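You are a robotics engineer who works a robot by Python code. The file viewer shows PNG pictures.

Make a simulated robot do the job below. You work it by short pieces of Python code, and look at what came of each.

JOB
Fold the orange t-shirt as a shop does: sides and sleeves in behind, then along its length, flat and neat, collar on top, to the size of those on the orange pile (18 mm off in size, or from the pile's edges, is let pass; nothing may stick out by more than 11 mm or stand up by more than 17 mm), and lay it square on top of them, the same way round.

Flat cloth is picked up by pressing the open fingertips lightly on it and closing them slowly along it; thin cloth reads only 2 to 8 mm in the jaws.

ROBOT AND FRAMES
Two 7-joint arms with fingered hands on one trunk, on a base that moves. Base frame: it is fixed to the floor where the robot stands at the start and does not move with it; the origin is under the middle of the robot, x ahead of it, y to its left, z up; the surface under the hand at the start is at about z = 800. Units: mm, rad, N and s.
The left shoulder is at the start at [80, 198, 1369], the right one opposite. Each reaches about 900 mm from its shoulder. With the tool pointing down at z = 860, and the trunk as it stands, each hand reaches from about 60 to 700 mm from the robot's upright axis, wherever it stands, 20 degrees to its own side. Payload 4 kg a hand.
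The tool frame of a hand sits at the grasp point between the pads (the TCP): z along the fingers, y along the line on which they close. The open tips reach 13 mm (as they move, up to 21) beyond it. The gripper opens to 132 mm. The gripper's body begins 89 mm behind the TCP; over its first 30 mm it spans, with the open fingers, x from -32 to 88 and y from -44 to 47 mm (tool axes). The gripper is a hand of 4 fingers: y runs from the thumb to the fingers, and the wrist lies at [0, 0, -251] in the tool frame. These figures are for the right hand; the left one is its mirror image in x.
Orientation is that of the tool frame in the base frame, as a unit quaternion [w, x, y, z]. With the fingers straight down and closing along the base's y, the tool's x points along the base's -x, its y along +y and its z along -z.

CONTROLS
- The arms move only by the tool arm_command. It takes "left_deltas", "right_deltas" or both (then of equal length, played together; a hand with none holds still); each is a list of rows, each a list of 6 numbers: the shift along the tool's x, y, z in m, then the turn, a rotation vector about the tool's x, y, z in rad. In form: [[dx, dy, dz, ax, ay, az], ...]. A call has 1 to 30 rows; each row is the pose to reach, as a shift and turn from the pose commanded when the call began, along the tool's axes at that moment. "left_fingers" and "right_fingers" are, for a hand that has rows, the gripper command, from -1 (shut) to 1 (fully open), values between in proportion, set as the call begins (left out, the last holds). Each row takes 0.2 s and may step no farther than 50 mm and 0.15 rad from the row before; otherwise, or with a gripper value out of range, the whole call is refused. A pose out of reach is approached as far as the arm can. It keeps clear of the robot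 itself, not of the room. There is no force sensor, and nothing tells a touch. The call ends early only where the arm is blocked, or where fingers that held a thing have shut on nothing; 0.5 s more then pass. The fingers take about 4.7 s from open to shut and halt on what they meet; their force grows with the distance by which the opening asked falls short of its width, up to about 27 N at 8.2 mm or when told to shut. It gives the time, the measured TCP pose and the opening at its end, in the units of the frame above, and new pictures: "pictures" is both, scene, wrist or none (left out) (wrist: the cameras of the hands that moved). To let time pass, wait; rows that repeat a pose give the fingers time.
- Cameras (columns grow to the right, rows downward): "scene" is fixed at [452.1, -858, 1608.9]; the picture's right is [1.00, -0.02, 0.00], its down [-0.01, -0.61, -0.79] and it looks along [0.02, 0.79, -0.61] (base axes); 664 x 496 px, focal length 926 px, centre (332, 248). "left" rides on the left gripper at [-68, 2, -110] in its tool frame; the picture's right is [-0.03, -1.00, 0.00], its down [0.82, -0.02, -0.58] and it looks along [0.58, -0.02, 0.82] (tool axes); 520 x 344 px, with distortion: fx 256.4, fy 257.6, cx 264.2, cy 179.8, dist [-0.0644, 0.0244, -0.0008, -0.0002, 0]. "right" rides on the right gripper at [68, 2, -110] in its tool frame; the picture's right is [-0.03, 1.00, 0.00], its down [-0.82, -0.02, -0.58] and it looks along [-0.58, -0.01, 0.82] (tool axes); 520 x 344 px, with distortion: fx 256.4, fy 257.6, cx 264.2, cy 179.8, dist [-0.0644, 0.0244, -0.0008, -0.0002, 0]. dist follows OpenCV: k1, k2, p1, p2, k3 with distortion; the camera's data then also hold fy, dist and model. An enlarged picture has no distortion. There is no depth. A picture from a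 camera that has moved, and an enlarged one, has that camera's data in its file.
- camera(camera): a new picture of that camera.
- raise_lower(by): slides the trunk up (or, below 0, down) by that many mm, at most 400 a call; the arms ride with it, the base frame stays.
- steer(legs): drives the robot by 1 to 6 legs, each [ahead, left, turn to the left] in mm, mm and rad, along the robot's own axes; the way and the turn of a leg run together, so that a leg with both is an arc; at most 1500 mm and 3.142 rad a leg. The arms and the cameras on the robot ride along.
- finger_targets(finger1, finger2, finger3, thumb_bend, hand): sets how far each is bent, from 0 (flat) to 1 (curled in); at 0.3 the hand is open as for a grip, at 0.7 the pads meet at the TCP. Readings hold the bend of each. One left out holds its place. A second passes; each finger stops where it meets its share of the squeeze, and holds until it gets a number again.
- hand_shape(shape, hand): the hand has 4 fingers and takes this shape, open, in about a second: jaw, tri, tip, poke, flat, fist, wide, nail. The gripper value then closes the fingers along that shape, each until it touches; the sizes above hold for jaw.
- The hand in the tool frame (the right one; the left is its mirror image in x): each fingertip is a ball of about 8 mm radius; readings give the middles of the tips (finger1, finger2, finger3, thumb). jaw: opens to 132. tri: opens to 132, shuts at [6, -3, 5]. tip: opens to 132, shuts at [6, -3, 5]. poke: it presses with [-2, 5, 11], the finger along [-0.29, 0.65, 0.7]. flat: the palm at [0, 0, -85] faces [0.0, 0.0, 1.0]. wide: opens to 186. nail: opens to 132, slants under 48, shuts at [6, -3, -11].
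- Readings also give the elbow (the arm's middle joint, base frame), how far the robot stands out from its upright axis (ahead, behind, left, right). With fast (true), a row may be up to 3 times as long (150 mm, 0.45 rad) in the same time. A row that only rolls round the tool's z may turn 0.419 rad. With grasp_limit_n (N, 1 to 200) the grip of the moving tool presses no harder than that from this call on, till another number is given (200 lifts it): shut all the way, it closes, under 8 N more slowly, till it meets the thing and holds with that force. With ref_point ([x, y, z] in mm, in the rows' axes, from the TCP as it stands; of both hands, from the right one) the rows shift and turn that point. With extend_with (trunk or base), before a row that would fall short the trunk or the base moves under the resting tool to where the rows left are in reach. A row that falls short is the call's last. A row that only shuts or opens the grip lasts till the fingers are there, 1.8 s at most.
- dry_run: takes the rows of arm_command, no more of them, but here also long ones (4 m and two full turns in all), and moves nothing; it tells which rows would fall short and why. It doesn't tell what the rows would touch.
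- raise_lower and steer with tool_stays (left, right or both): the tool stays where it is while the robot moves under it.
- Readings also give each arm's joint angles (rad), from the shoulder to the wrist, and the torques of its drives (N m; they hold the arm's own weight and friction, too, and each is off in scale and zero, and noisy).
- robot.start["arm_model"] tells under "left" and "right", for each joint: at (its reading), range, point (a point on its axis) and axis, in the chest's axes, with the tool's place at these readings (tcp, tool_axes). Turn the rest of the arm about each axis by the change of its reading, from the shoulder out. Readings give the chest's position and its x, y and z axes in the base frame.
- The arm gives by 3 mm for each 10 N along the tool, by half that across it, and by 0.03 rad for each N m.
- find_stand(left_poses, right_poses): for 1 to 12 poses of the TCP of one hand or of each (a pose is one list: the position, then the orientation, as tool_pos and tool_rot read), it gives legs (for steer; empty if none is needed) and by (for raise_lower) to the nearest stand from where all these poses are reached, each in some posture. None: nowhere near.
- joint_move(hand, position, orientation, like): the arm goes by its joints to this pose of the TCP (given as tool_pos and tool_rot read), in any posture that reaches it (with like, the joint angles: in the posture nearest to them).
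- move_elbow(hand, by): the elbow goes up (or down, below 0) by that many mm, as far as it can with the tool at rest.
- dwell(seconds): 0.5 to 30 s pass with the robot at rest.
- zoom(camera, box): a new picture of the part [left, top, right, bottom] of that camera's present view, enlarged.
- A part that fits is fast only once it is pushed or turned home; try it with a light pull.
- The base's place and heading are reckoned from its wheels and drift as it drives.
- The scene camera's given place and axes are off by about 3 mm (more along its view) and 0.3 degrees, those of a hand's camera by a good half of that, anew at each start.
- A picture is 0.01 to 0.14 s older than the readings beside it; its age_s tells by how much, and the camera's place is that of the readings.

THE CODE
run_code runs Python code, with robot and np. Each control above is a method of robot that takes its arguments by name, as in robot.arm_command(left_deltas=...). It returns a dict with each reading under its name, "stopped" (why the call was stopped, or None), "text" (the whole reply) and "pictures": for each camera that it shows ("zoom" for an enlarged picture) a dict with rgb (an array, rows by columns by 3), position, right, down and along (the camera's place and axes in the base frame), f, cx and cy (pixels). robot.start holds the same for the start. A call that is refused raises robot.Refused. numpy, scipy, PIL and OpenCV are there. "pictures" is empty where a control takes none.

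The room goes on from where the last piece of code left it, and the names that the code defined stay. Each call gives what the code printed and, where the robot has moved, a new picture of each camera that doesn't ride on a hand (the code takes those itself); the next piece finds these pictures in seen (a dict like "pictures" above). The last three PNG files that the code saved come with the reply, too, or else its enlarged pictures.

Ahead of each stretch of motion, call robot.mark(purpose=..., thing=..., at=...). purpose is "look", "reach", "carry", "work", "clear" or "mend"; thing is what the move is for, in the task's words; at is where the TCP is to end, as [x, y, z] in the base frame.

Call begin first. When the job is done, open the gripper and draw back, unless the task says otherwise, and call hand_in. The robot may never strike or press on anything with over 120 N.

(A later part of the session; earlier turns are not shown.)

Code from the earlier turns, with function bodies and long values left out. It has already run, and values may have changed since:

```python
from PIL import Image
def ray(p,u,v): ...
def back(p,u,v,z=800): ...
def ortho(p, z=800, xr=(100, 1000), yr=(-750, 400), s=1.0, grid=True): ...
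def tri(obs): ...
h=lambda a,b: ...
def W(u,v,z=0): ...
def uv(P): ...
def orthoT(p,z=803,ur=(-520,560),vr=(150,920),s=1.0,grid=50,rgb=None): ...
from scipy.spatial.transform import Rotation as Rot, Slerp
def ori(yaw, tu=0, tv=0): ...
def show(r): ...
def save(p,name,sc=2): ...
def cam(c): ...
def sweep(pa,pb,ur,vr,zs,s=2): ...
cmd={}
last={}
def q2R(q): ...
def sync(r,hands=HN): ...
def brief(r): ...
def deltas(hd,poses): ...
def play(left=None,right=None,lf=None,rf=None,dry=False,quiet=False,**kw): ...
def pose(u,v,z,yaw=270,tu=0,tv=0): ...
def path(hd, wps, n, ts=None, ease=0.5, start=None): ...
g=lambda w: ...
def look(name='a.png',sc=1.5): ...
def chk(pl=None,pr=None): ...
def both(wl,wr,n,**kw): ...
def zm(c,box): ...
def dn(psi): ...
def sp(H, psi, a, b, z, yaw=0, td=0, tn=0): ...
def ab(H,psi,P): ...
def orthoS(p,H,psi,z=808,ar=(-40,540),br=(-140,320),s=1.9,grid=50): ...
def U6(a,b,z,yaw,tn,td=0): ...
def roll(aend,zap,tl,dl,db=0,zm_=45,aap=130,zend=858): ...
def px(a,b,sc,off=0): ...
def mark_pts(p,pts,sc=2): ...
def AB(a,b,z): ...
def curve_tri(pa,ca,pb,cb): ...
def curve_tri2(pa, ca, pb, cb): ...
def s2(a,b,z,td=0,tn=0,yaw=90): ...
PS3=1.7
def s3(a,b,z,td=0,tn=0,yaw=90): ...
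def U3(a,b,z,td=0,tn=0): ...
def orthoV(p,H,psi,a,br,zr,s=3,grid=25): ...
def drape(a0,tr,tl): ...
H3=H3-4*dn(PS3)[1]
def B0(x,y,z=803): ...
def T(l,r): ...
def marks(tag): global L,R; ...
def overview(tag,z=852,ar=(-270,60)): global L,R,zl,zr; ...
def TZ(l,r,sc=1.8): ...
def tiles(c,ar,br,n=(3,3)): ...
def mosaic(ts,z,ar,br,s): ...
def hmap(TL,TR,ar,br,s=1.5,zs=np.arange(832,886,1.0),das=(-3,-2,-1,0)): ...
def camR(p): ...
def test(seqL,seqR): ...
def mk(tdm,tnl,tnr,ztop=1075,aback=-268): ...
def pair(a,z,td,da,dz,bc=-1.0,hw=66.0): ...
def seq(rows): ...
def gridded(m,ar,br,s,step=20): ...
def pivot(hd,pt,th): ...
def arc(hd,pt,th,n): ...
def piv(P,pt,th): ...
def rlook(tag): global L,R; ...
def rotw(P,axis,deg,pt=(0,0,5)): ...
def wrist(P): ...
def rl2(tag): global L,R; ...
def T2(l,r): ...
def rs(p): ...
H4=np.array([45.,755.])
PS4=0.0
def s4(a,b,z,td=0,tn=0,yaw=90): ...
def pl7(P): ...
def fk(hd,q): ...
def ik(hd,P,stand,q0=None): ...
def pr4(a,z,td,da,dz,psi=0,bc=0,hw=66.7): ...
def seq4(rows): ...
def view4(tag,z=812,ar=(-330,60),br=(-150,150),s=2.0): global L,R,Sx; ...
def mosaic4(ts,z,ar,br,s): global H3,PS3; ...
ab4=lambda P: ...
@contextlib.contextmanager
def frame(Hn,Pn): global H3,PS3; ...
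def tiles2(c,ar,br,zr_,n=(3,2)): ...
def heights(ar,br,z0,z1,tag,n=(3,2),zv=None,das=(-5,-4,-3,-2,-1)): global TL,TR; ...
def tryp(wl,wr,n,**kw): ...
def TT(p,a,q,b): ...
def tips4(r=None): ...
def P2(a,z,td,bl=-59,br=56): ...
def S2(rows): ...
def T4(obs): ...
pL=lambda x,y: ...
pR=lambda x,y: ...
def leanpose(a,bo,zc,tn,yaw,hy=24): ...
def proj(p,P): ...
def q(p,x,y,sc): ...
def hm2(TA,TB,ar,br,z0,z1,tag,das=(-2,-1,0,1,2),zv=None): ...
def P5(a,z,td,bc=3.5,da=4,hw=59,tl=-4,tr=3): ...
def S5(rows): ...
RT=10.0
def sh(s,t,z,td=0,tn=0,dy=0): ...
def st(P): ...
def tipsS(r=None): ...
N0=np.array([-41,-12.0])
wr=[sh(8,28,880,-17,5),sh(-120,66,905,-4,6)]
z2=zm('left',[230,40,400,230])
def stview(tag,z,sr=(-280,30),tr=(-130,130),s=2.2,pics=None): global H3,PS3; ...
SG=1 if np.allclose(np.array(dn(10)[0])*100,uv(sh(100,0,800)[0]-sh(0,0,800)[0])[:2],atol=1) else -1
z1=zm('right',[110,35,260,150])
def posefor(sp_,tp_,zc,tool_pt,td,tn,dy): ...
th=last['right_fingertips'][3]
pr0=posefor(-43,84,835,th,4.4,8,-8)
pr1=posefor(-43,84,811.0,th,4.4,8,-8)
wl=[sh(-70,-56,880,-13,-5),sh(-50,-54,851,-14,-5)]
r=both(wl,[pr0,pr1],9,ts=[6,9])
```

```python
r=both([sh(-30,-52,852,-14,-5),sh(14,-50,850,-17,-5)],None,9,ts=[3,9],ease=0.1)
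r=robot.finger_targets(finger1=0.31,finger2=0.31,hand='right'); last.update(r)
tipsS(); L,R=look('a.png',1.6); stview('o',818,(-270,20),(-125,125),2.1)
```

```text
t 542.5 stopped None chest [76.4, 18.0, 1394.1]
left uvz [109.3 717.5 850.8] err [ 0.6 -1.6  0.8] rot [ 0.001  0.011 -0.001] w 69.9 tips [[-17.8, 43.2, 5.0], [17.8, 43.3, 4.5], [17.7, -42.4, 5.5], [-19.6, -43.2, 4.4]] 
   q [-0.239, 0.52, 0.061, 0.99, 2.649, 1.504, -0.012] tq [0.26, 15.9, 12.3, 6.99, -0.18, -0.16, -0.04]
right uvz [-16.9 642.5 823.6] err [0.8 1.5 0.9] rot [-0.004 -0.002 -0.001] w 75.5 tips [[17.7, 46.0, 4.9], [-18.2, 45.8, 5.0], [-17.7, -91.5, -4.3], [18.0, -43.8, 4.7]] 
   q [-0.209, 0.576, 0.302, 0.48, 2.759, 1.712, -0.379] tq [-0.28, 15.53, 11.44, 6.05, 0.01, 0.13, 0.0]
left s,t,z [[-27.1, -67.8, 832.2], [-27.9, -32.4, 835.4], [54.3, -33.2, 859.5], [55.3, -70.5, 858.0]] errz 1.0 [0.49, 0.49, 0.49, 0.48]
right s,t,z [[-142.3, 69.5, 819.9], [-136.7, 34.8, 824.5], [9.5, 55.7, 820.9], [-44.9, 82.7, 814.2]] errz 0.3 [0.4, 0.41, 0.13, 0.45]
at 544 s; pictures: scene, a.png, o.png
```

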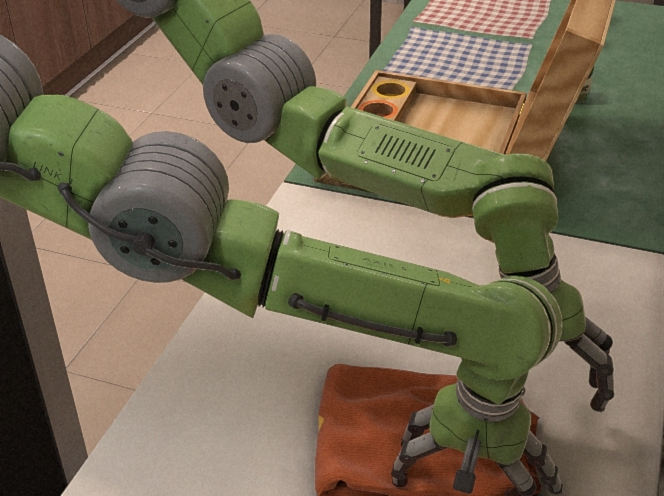

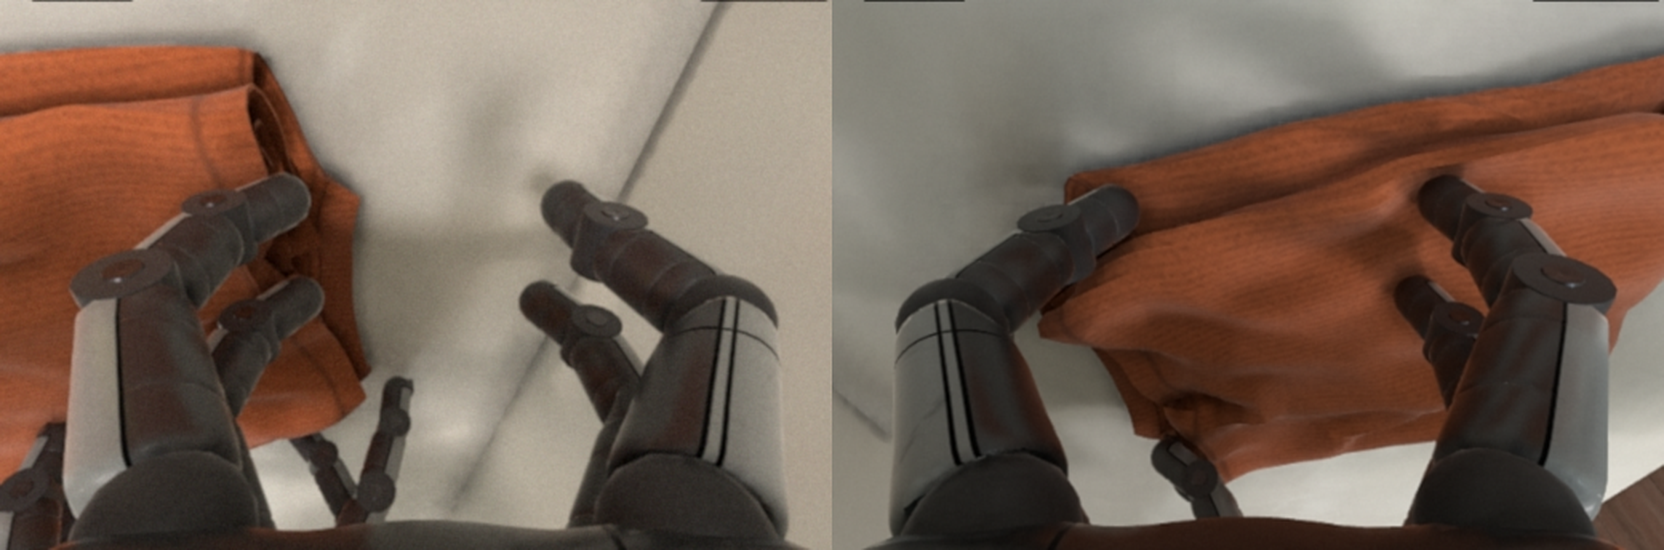

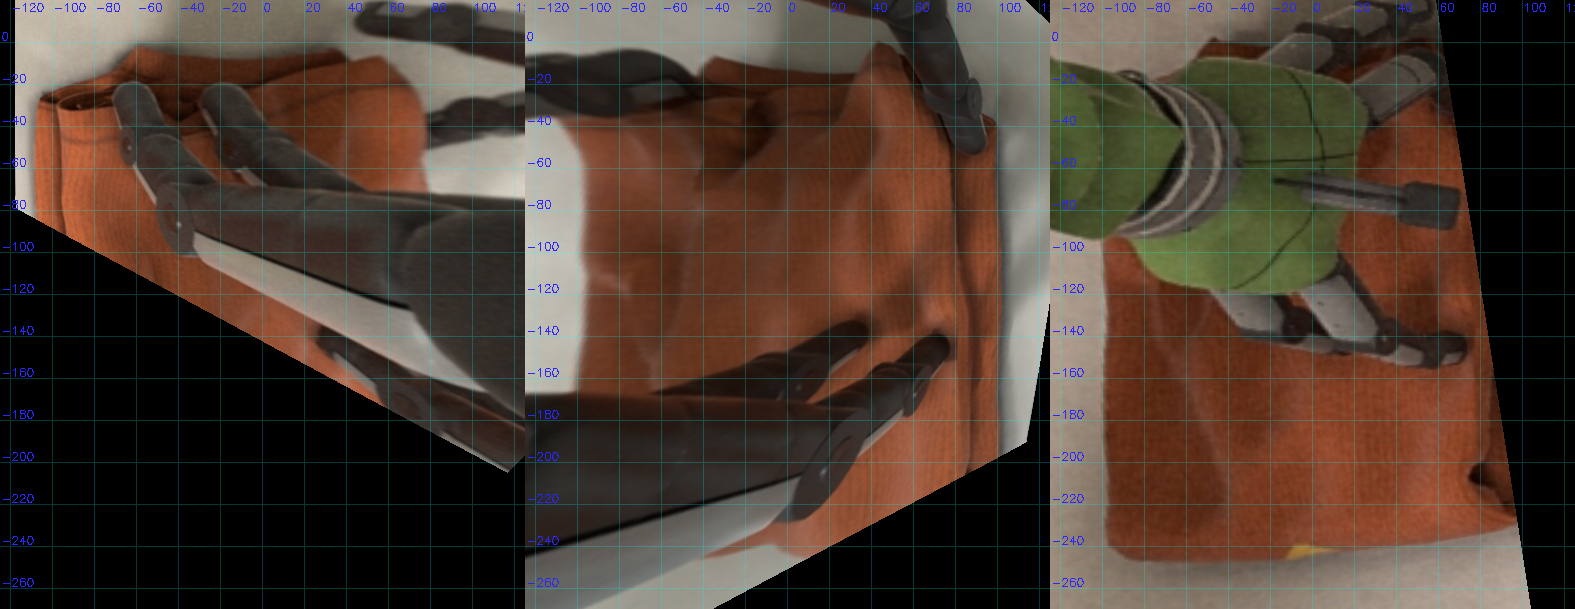

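```python
import inspect
L,R=look('a.png'); Sx=cam('scene'); 
z1=zm('scene',[150,150,500,400]); save(z1,'b.png',1.5)
stview('c',815)
tipsS()
print(Sx['position'],Sx['along'])
```

```text
left s,t,z [[-27.1, -67.8, 832.2], [-27.9, -32.4, 835.4], [54.3, -33.2, 859.5], [55.3, -70.5, 858.0]] errz 1.0 [0.49, 0.49, 0.49, 0.48]
right s,t,z [[-142.3, 69.5, 819.9], [-136.7, 34.8, 824.5], [9.5, 55.7, 820.9], [-44.9, 82.7, 814.2]] errz 0.3 [0.4, 0.41, 0.13, 0.45]
[ 452.1 -858.  1608.9] [ 0.0156  0.7946 -0.607 ]
at 544 s; pictures: a.png, b.png, c.png
```

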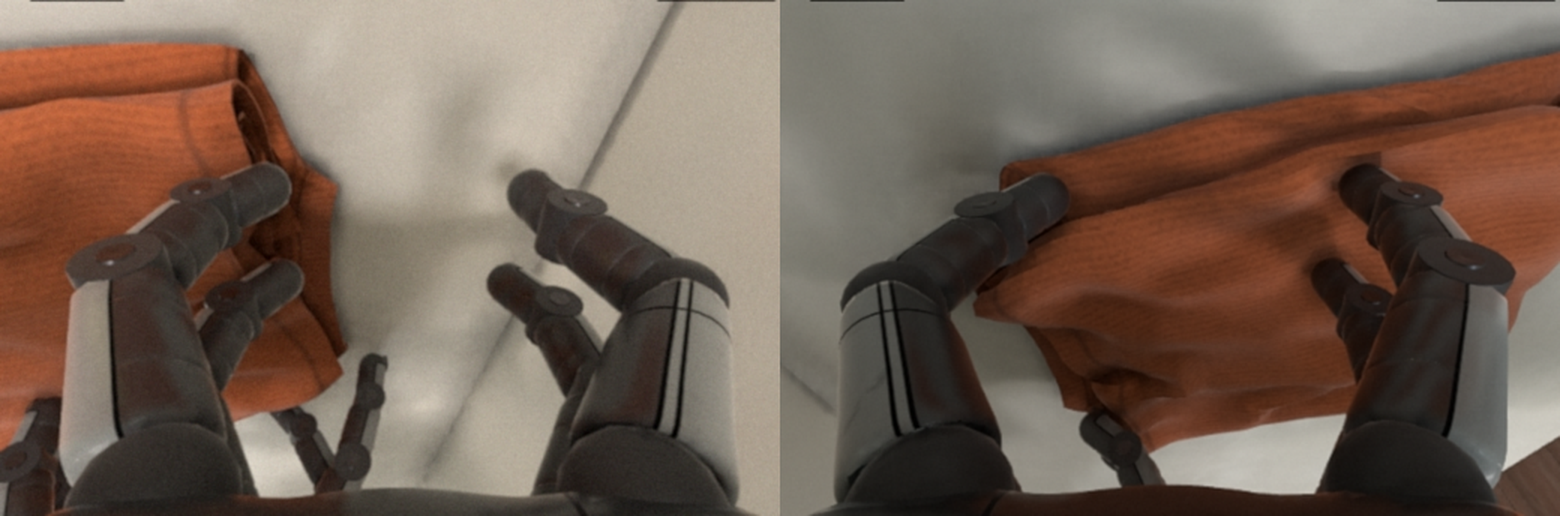

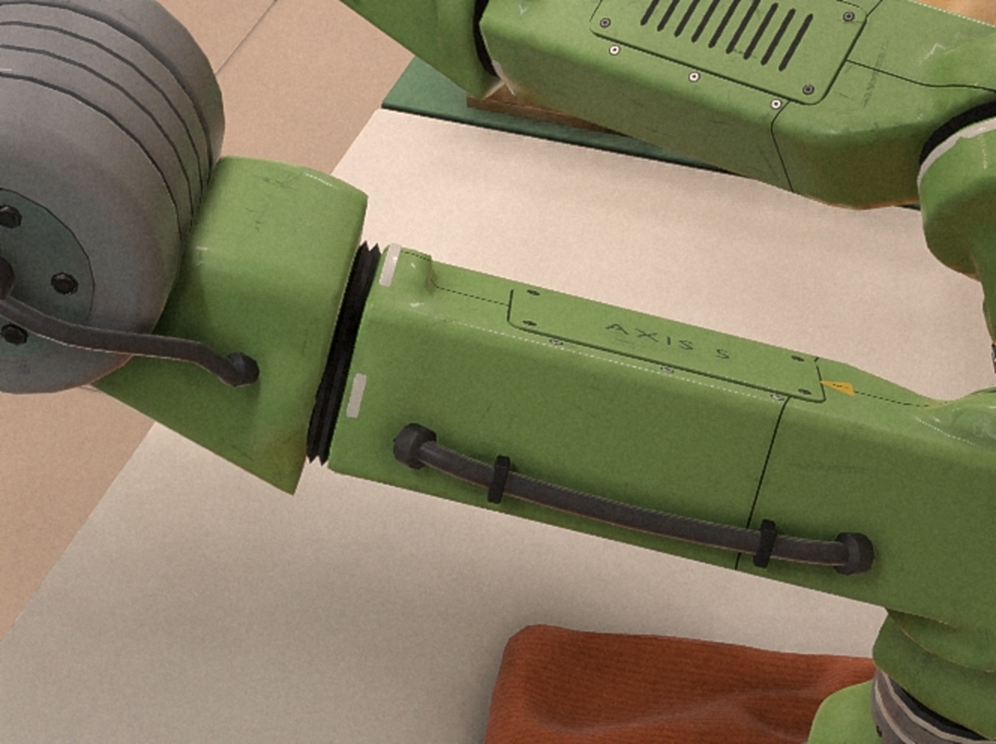

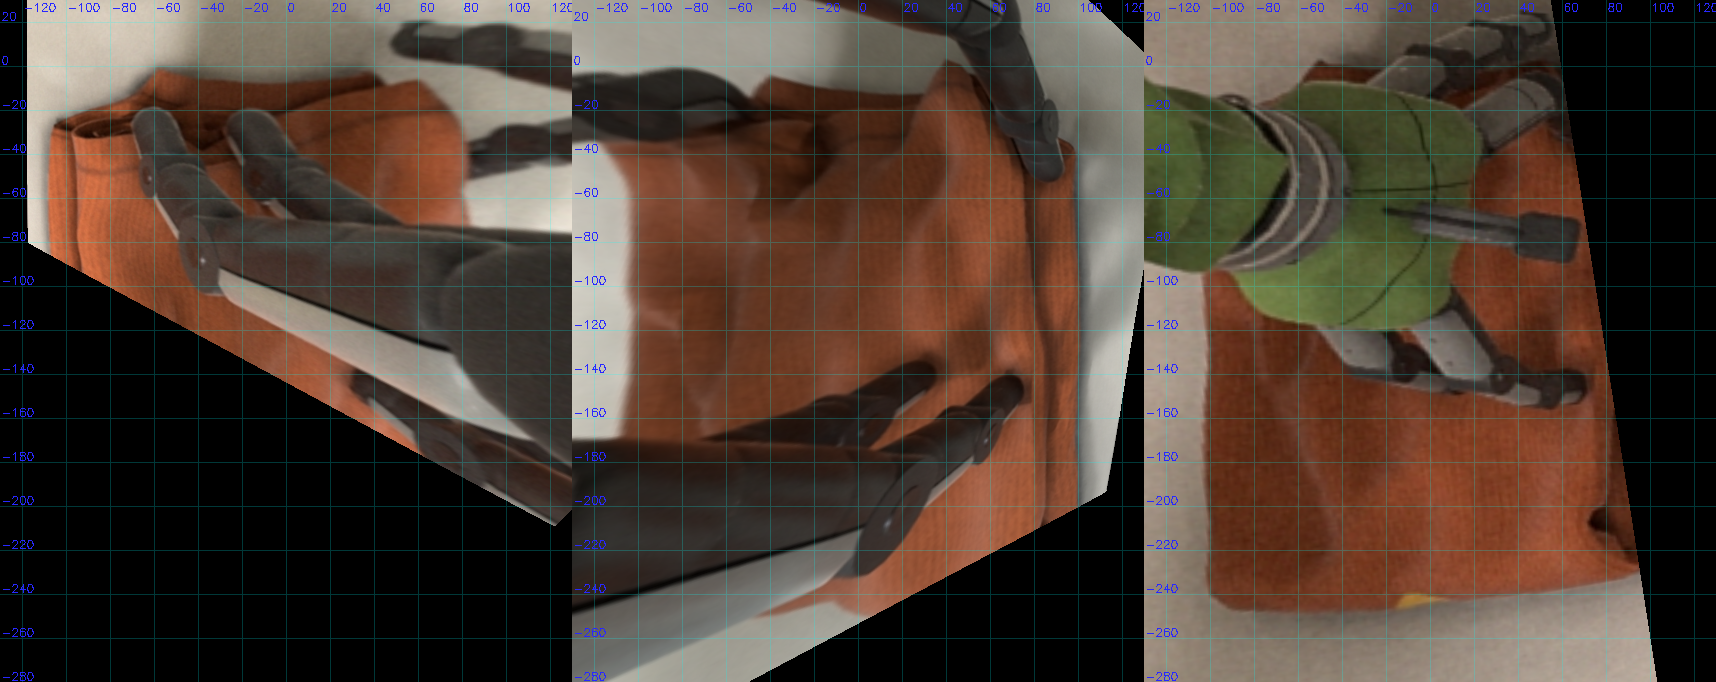

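```python
save(Sx,'a.png',1.6)
z1=zm('left',[80,10,280,300]); save(z1,'b.png',1.5)
z2=zm('right',[100,90,300,320]); save(z2,'c.png',1.5)
print(z1['rgb'].shape,z2['rgb'].shape)
```

```text
(347, 520, 3) (347, 520, 3)
at 544 s; pictures: a.png, b.png, c.png
```

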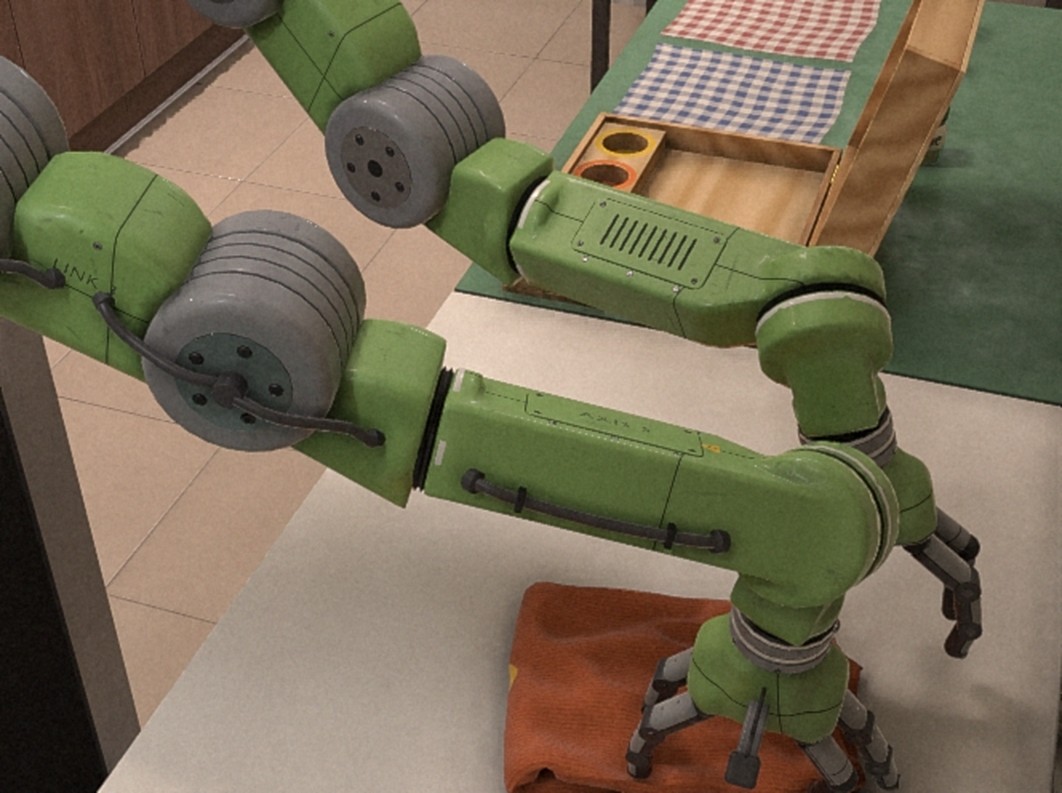

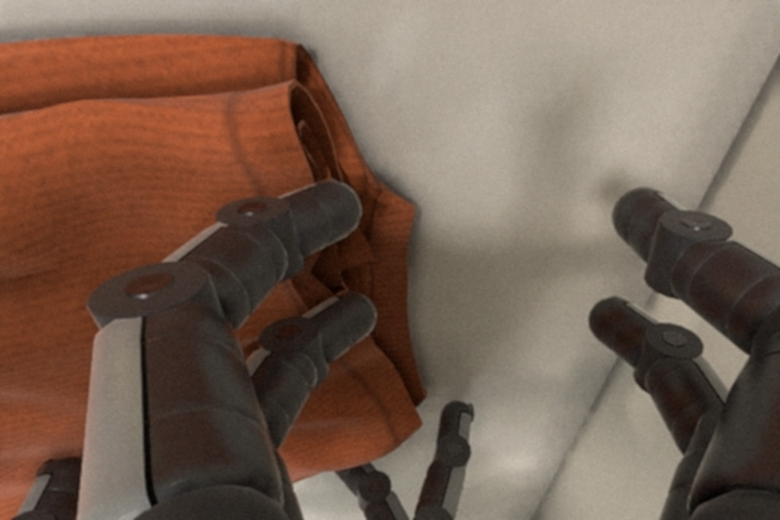

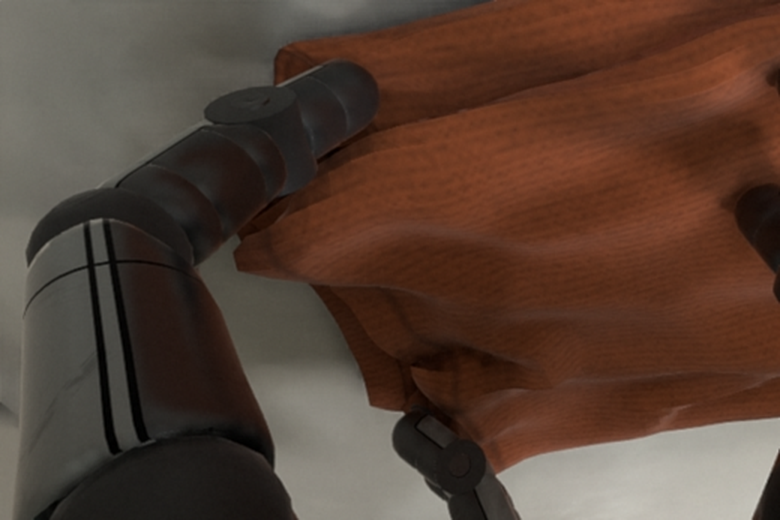

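```python
print({k:last[k] for k in last if k not in ('pictures','text') and ('stand' in k or 'chest' in k or 'robot' in k or 'elbow' in k)})
pl=sh(-43,-62,818,12,-3); pr=sh(-43,56,818,12,3)
def P7(p): 
    qq=Rot.from_matrix(p[1]).as_quat(); return [float(x) for x in p[0]]+[float(qq[3]),float(qq[0]),float(qq[1]),float(qq[2])]
r_=robot.find_stand(left_poses=[P7(pl),P7(sh(-24,-62,818,7,-3))],right_poses=[P7(pr),P7(sh(-24,56,818,7,3))]); print(r_['text'][:500])
print(chk(path('left',[sh(-24,-62,900,-10,-4),pl],12),path('right',[sh(-24,56,900,-10,4),pr],12)))
```

```text
{'left_elbow': [386.0, 61.0, 1128.0], 'right_elbow': [319.0, -229.0, 1174.0], 'robot x, y, heading': [70.9, 22.1, -0.356], 'stands out': [720.0, 280.0, 280.0, 280.0], 'chest position': [76.5, 17.9, 1394.1], 'chest axes': [[0.9372, -0.3487, -0.0032], [0.3487, 0.9372, 0.0], [0.003, -0.0011, 1.0]]}
legs: [[150.0, 75.0, 0.0]]
by: -100.0
(False, 'left hand would fall short: row 12 (row 12: the arm is stretched; short by 14.0 mm and 0.035 rad; the last pose is in reach with the trunk moved by -150.0 mm; with extend_with the robot looks for a place from which the rows are in reach)\nright hand would fall short: row 10, 11, 12 (row 10: the arm is stretched; short by 17.0 mm and 0.052 rad; the last pose is in reach with the trunk moved by -150.0 mm; with extend_with the robot looks for a place from which the rows are in reach)\n')
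at 544 s; pictures: scene
```

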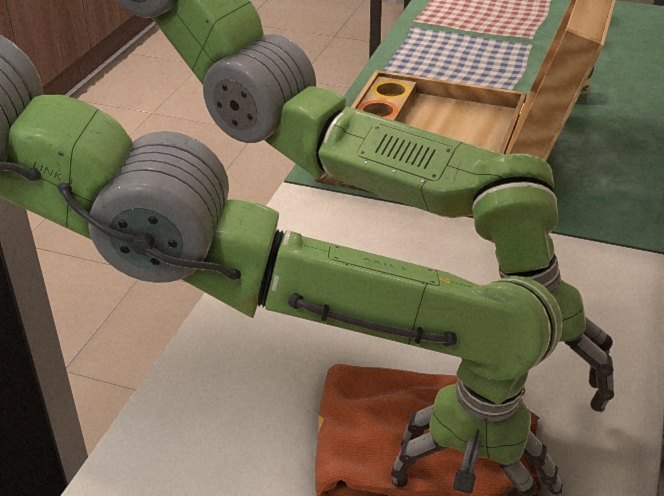

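```python
for cz in (1394,1340,1300,1270,1245):
    out=[]
    for (s_,td) in ((-24,7),(-43,12),(-43,16)):
        out.append((ik('left',sh(s_,-62,818,td,-3),(45,59,-0.007,cz))[0],)+ik('right',sh(s_,56,818,td,3),(45,59,-0.007,cz))[:2])
    print(cz,[(o[0],o[1],o[2][3]) for o in out], ik('right',sh(-43,56,818,12,3),(45,59,-0.007,cz))[1:])
print(ik('right',cmd['right'],(45,59,-0.007,1394)))
```

```text
1394 [(np.float64(8.2), np.float64(28.0), np.float64(0.33)), (np.float64(10.6), np.float64(30.0), np.float64(0.33)), (np.float64(20.7), np.float64(40.6), np.float64(0.33))] (array([-0.25,  1.06, -0.21,  0.33,  2.77,  1.51, -0.39]), array([ 366., -125., -166.]))
1340 [(np.float64(0.0), np.float64(11.9), np.float64(0.33)), (np.float64(0.0), np.float64(14.2), np.float64(0.33)), (np.float64(4.6), np.float64(24.9), np.float64(0.33))] (array([-0.25,  1.14, -0.21,  0.33,  2.69,  1.69, -0.46]), array([ 379., -122., -142.]))
1300 [(np.float64(0.0), np.float64(1.9), np.float64(0.33)), (np.float64(0.0), np.float64(4.3), np.float64(0.33)), (np.float64(0.0), np.float64(15.1), np.float64(0.33))] (array([-0.25,  1.2 , -0.21,  0.33,  2.63,  1.82, -0.52]), array([ 386., -121., -123.]))
1270 [(np.float64(0.0), np.float64(0.0), np.float64(0.27)), (np.float64(0.0), np.float64(0.0), np.float64(0.25)), (np.float64(0.0), np.float64(8.7), np.float64(0.33))] (array([-0.24,  1.08,  0.06,  0.25,  2.57,  1.95, -0.58]), array([ 385., -121., -116.]))
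1245 [(np.float64(0.0), np.float64(0.0), np.float64(0.25)), (np.float64(0.0), np.float64(0.0), np.float64(0.19)), (np.float64(0.0), np.float64(4.0), np.float64(0.33))] (array([-0.24,  0.98,  0.28,  0.19,  2.52,  2.04, -0.62]), array([ 381., -122., -110.]))
(np.float64(0.0), array([-0.2 ,  0.58,  0.29,  0.47,  2.76,  1.71, -0.39]), array([ 318., -148., -220.]))
at 544 s; pictures: none, as the robot has not moved
```

```python
robot.mark(purpose='reach',thing='folded orange t-shirt: its collar end, through both halves',at=sh(-24,56,818)[0].round().tolist())
Pr,Rr=cmd['right']; Pl,Rl=cmd['left']
wl=[(Pl+np.array([0,0,25.]),Rl),sh(-15,-66,935,-14,-5),sh(-30,-68,1000,-12,-4)]
wr=[(Pr+np.array([0,0,32.]),Rr),sh(-55,60,930,-6,5),sh(-30,60,1000,-12,4)]
r=both(wl,wr,11,ts=[2.2,6.8,11],ease=.35,lf=g(52),rf=g(52))
if r:
    look('a.png'); stview('b',818); tipsS()
```

```text
t 547.3 stopped None chest [76.5, 18.1, 1394.1]
left uvz [ 118.2  671.5 1001.1] err [-0.6 -1.2  1.1] rot [-0.009  0.005 -0.   ] w 51.5 tips [[-17.7, 33.9, 5.4], [18.3, 34.2, 4.5], [17.8, -33.7, 5.3], [-19.3, -34.1, 6.2]] 
   q [-0.234, 0.319, 0.445, 1.286, 2.274, 2.297, -0.436] tq [0.17, 14.91, 12.28, 6.33, 0.02, -0.24, 0.01]
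right uvz [  -6.6  695.6 1000.5] err [0.7 0.7 0.5] rot [ 0.    -0.002  0.002] w 51.5 tips [[17.6, 33.7, 4.9], [-18.0, 34.4, 5.0], [-17.4, -33.7, 5.1], [18.2, -33.8, 5.1]] 
   q [-0.246, 0.305, 0.792, 0.778, 2.51, 2.044, -0.613] tq [0.14, 16.17, 14.28, 7.52, -0.12, -0.13, -0.04]
left s,t,z [[-63.0, -84.7, 987.3], [-63.8, -48.8, 990.5], [2.7, -49.7, 1004.4], [3.5, -86.7, 1001.2]] errz 1.1 [0.54, 0.54, 0.55, 0.54]
right s,t,z [[-60.9, 76.5, 987.6], [-62.0, 41.0, 989.7], [4.7, 41.9, 1003.7], [5.1, 77.4, 1001.3]] errz 0.5 [0.54, 0.54, 0.54, 0.54]
at 547 s; pictures: scene, a.png, b.png
```

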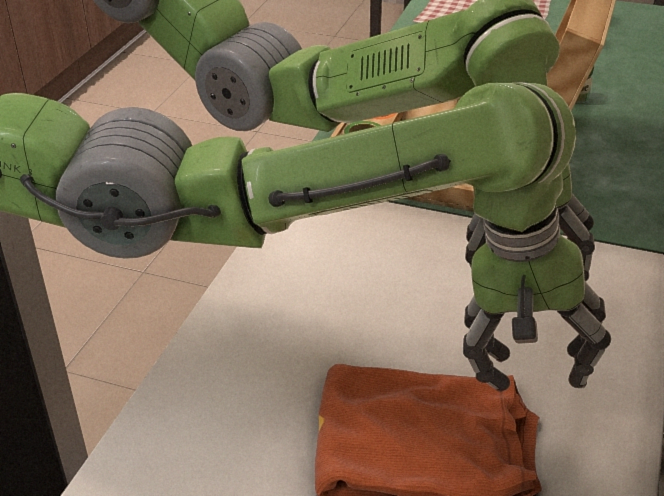

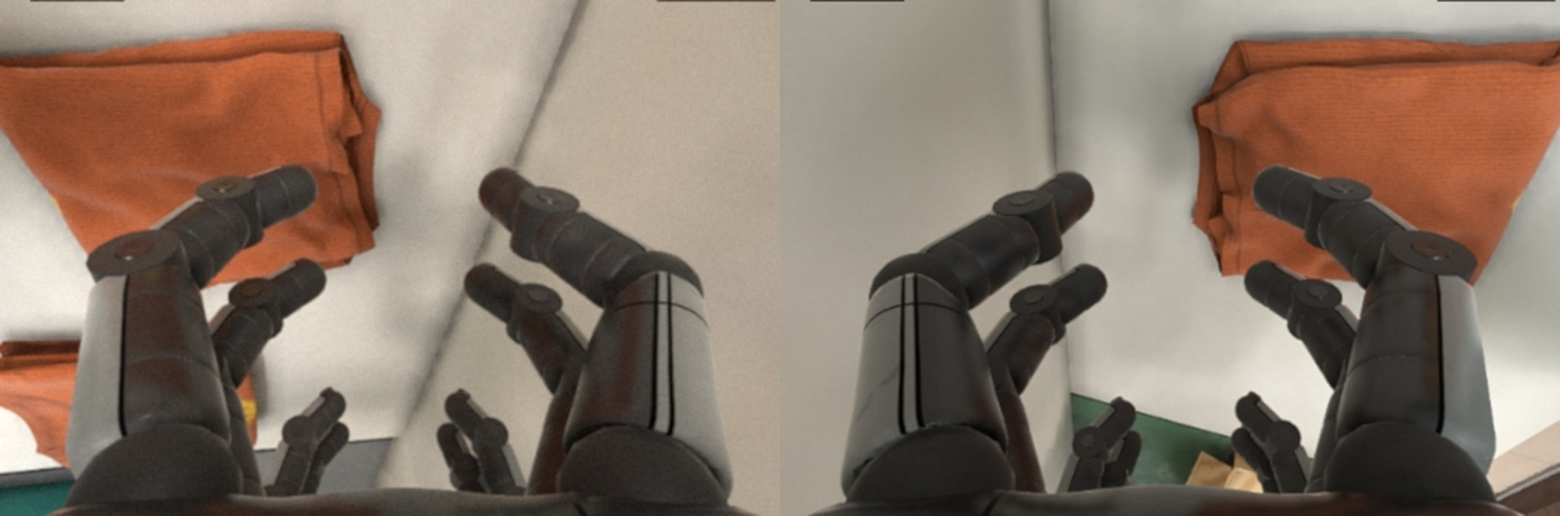

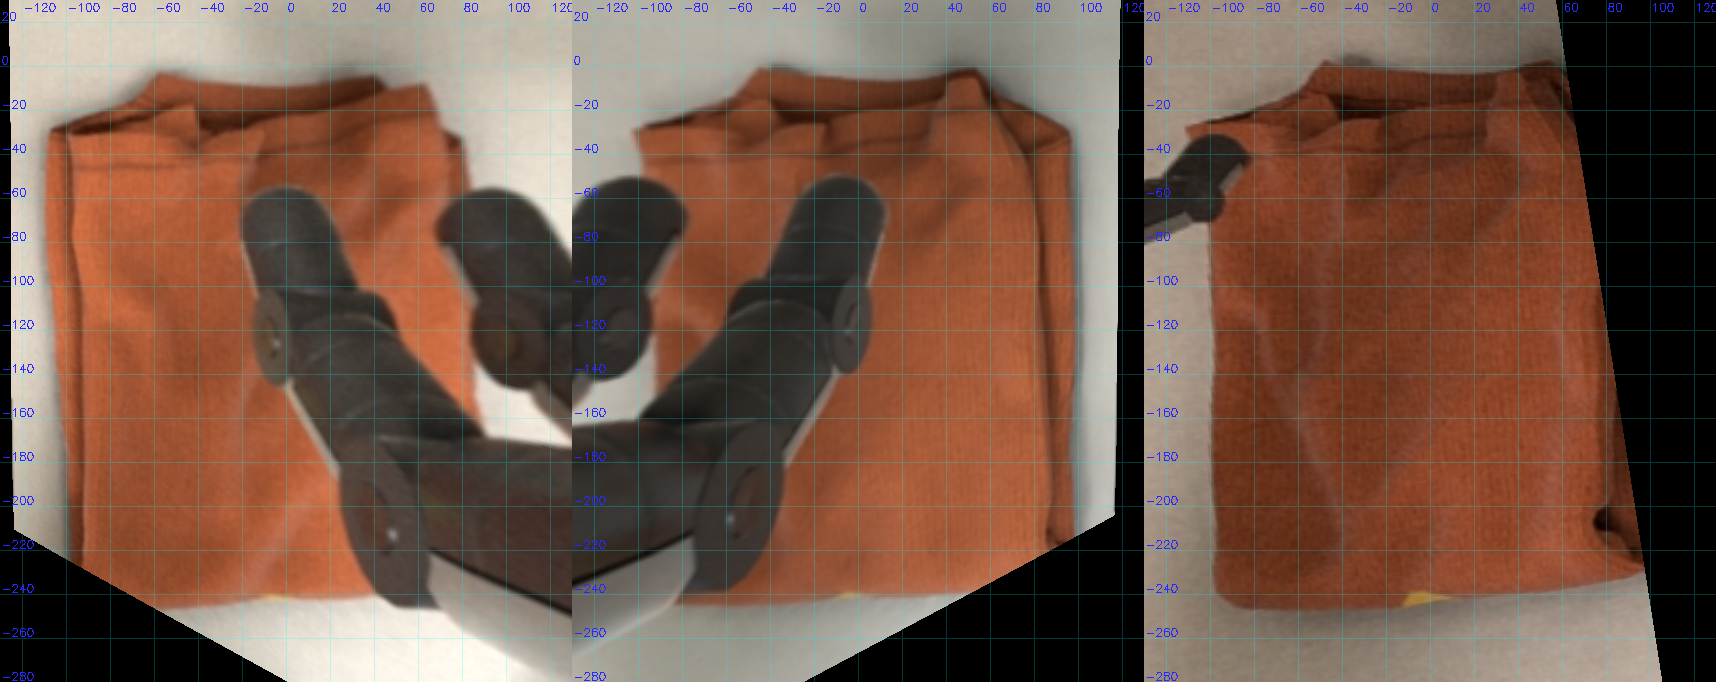

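```python
zl=zm('left',[150,10,310,190]); zr=zm('right',[240,15,400,195])
Image.fromarray(np.hstack([zl['rgb'],zr['rgb']])).resize((1872,625),Image.LANCZOS).save('c.png')
HS=uv(s4(N0[0],N0[1],800)[0])[:2]; PSS=PS4+RT*SG
with frame(HS,PSS):
    Hf,Cf=heights((-250,20),(-120,110),800,845,'h',zv=820)
```

```text
da scores [0.214, 0.226, 0.24, 0.265, 0.257]
at 547 s; pictures: c.png, hm.png, hh.png
```

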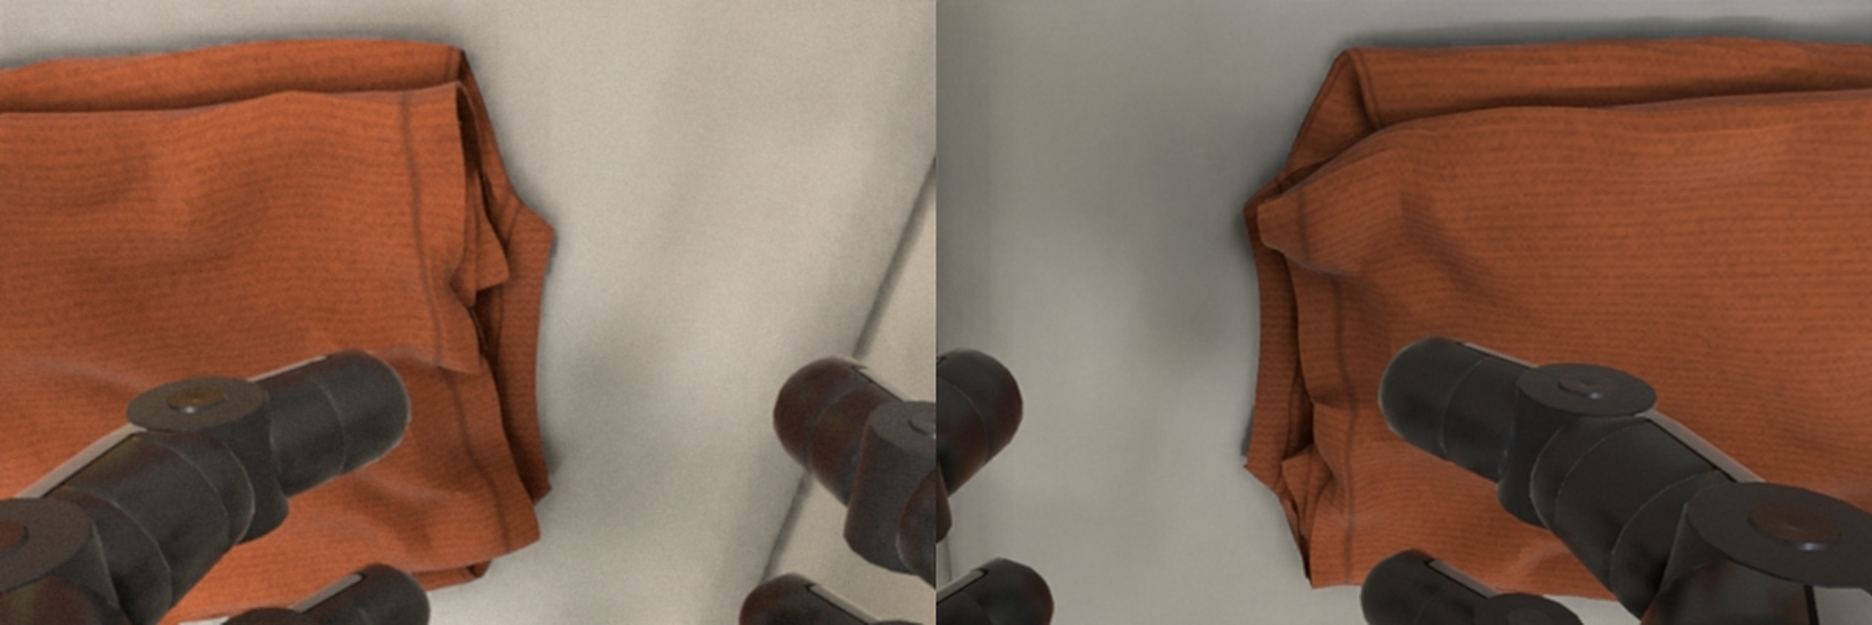

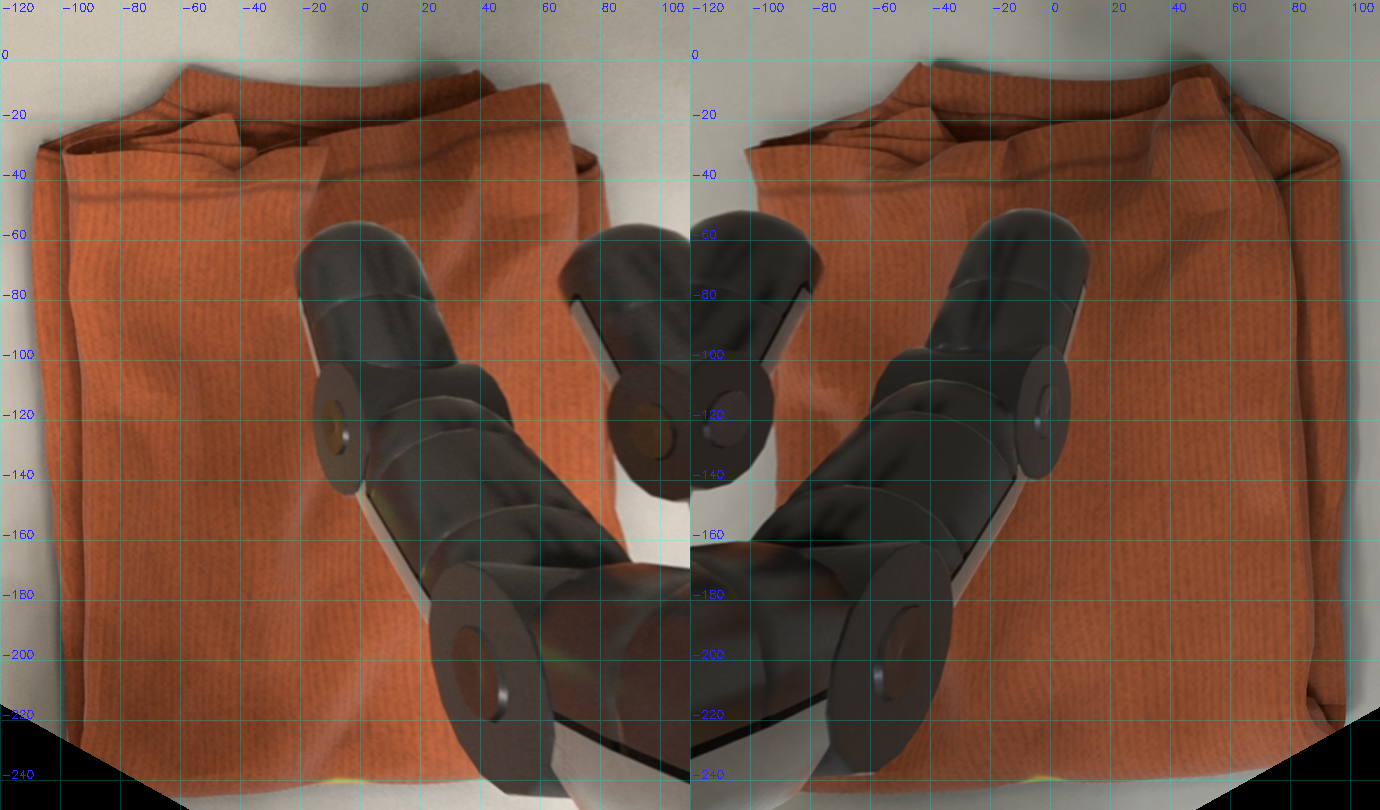

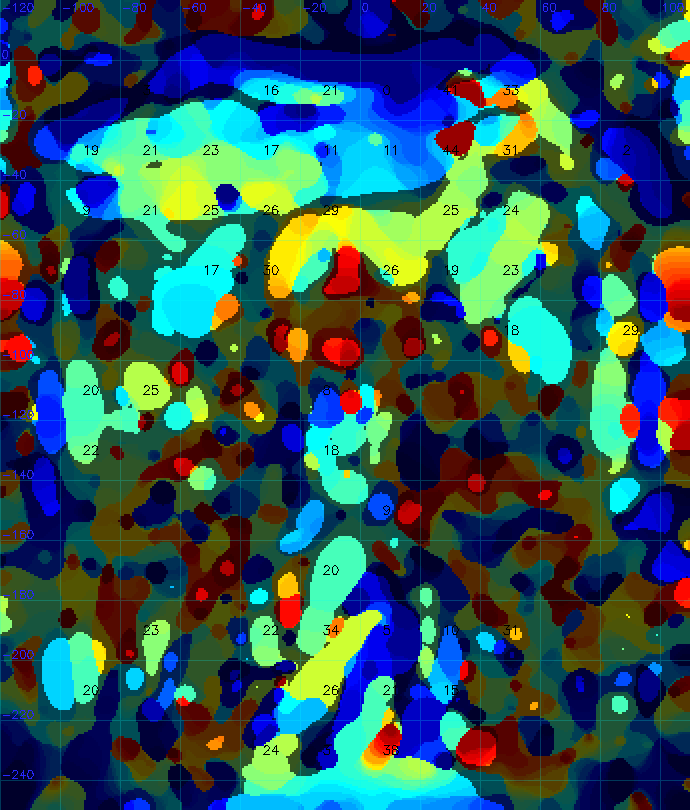

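```python
save(zm('scene',[455,390,595,496]),'a.png',1.5)
zr=zm('right',[262,35,342,115]); zl=zm('left',[200,125,280,185])
Image.fromarray(np.hstack([zl['rgb'],zr['rgb']])).resize((1872,625),Image.LANCZOS).save('c.png')
```

```text
at 547 s; pictures: a.png, c.png
```

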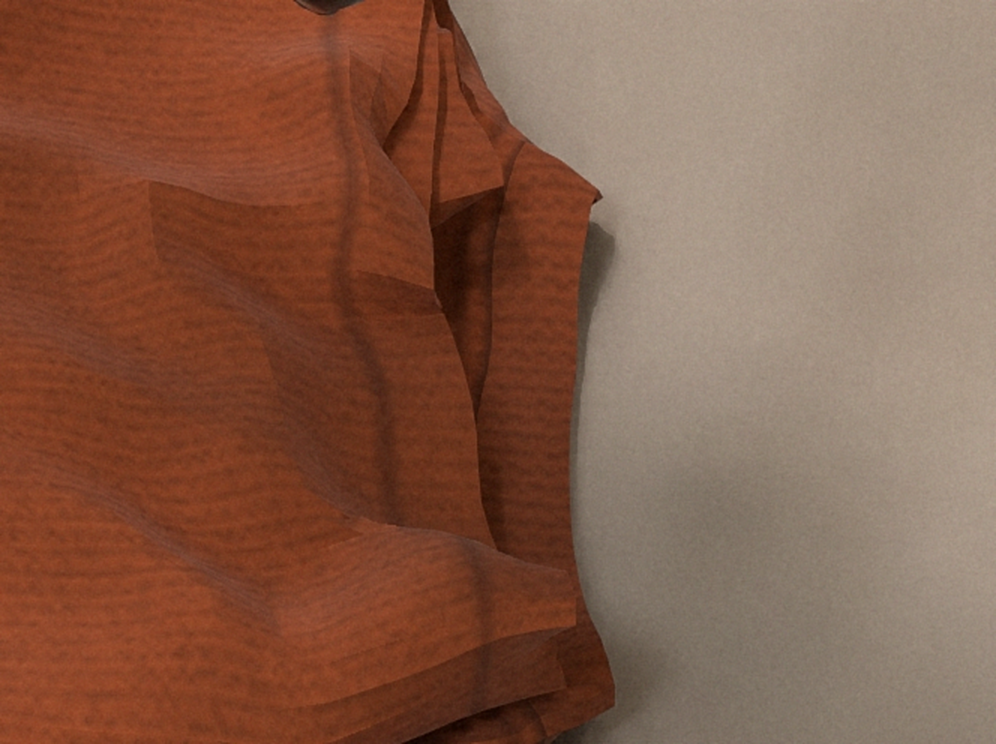

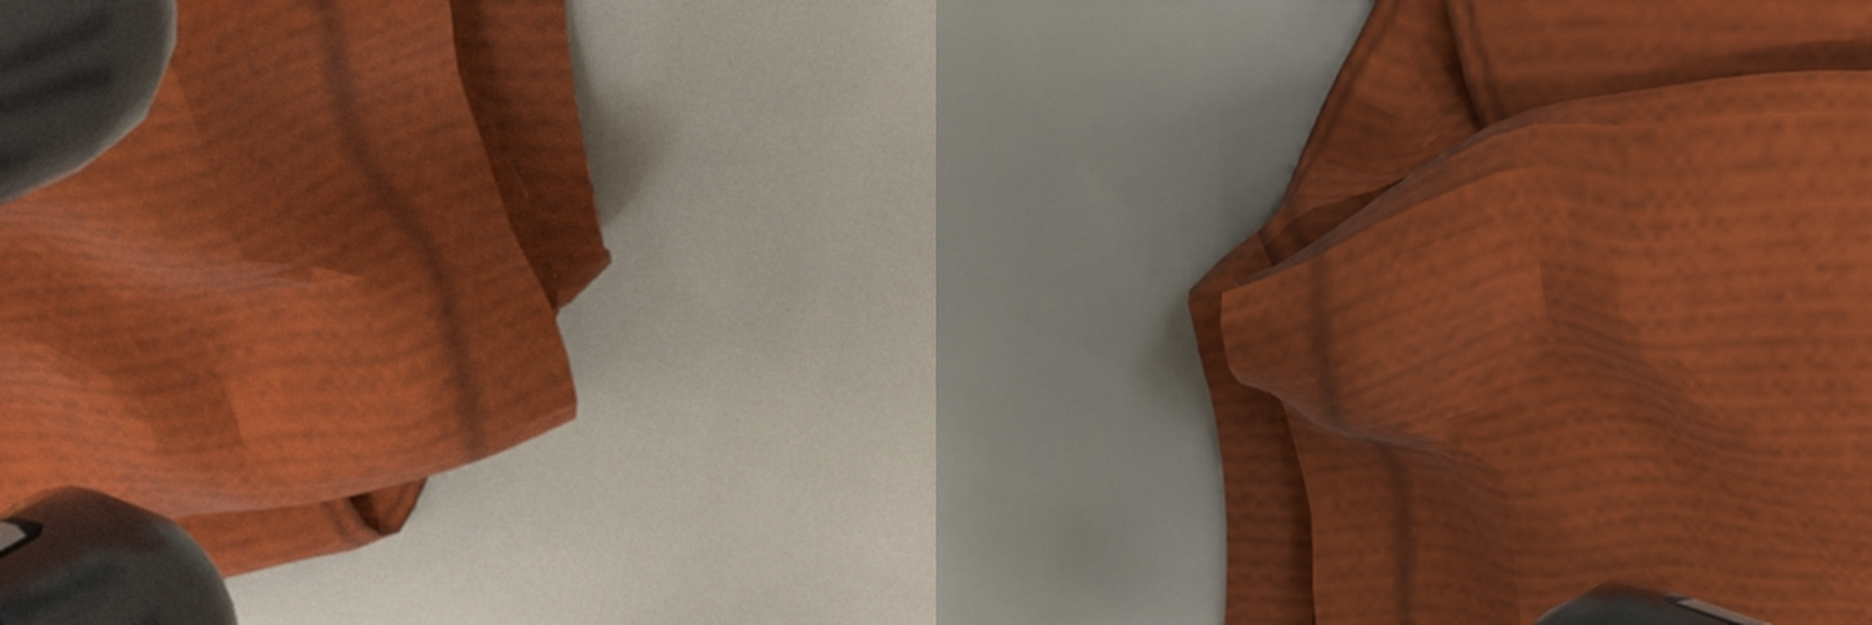

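```python
r=robot.raise_lower(by=-135); last.update(r); sync(r); brief(r); tipsS()
wl=[sh(-24,-72,845,2,-4),sh(-24,-66,828,7,-3),sh(-24,-65,818.3,7.5,-2),sh(-24,-65,818.3,7.5,-2),sh(-24,-65,818.3,7.5,-2)]
wr=[sh(-10,52,852,-2,5),sh(-3,47,840,2,5),sh(-4,47,829,2,4),sh(-15,53,824,5,3),sh(-24,57,818.3,7.5,2)]
pl_=path('left',wl,15,ts=[4,6.5,9,12,15],ease=.2); pr_=path('right',wr,15,ts=[4,6.5,9,12,15],ease=.2)
print(chk(pl_,pr_))
print(chk(path('left',[sh(-43,-65,817,12,-2)],6),path('right',[sh(-43,57,817,12,2)],6)))
```

```text
t 549.8 stopped None chest [75.8, 18.2, 1260.9]
left uvz [118.2 670.8 866.8] err [0. 0. 0.] rot [0. 0. 0.] w 51.5 tips [[-17.7, 33.9, 5.4], [18.3, 34.2, 4.5], [17.8, -33.7, 5.3], [-19.3, -34.1, 6.2]] 
   q [-0.234, 0.325, 0.435, 1.29, 2.272, 2.299, -0.436] tq [0.48, 14.78, 12.1, 6.31, 0.04, -0.2, -0.01]
right uvz [ -6.6 695.3 866.2] err [0. 0. 0.] rot [0. 0. 0.] w 51.5 tips [[17.6, 33.7, 4.9], [-18.0, 34.4, 5.0], [-17.4, -33.7, 5.1], [18.2, -33.8, 5.1]] 
   q [-0.246, 0.304, 0.798, 0.77, 2.513, 2.035, -0.607] tq [-0.13, 16.26, 13.9, 7.21, 0.06, -0.29, 0.01]
left s,t,z [[-63.6, -84.8, 853.1], [-64.5, -49.0, 856.3], [2.0, -49.8, 870.0], [2.9, -86.7, 866.8]] errz 0.0 [0.54, 0.54, 0.55, 0.54]
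right s,t,z [[-61.3, 76.4, 853.3], [-62.3, 40.9, 855.4], [4.4, 41.8, 869.4], [4.8, 77.3, 867.0]] errz 0.0 [0.54, 0.54, 0.54, 0.54]
(True, '')
(True, '')
at 550 s; pictures: scene
```

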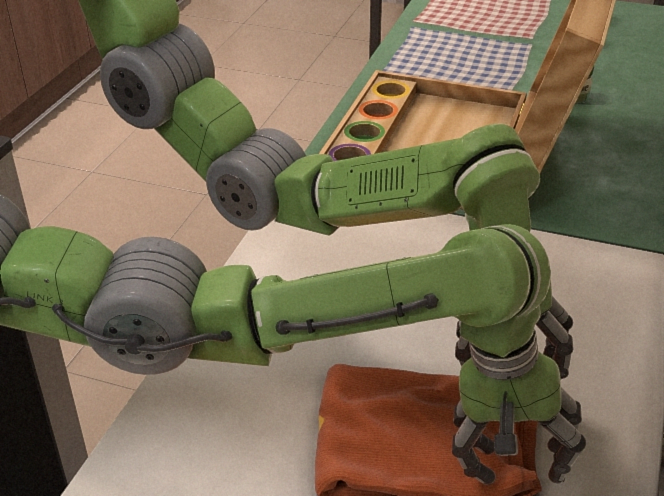

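```python
r=play(pl_,pr_)
tipsS(); look('a.png'); stview('b',815,sr=(-140,40),s=2.4)
```

```text
t 553.3 stopped None chest [76.0, 18.6, 1255.5]
left uvz [116.7 679.5 819. ] err [-0.1  0.4  0.7] rot [-0.002 -0.     0.003] w 52.6 tips [[-17.7, 33.9, 5.4], [18.3, 34.2, 4.5], [17.8, -33.7, 5.3], [-17.7, -33.3, 4.9]] 
   q [-0.185, 0.721, 0.211, 0.794, 2.372, 2.314, -0.464] tq [0.33, 17.61, 11.8, 5.64, 0.09, 0.04, -0.04]
right uvz [ -2.4 702.3 819.3] err [0.9 2.  1. ] rot [-0.006  0.001  0.004] w 51.9 tips [[17.6, 33.7, 4.9], [-18.0, 34.4, 5.0], [-17.4, -33.7, 5.1], [18.2, -33.8, 5.1]] 
   q [-0.255, 0.988, 0.195, 0.302, 2.545, 1.958, -0.572] tq [0.24, 17.9, 11.32, 5.23, -0.22, 0.19, -0.02]
left s,t,z [[-58.1, -82.3, 817.4], [-58.0, -46.4, 819.6], [9.2, -46.8, 810.0], [8.6, -82.4, 809.2]] errz 0.7 [0.55, 0.55, 0.55, 0.54]
right s,t,z [[-55.8, 74.1, 818.0], [-56.7, 38.5, 819.3], [10.9, 38.8, 810.6], [11.1, 74.3, 809.4]] errz 1.0 [0.54, 0.54, 0.54, 0.54]
at 554 s; pictures: scene, a.png, b.png
```

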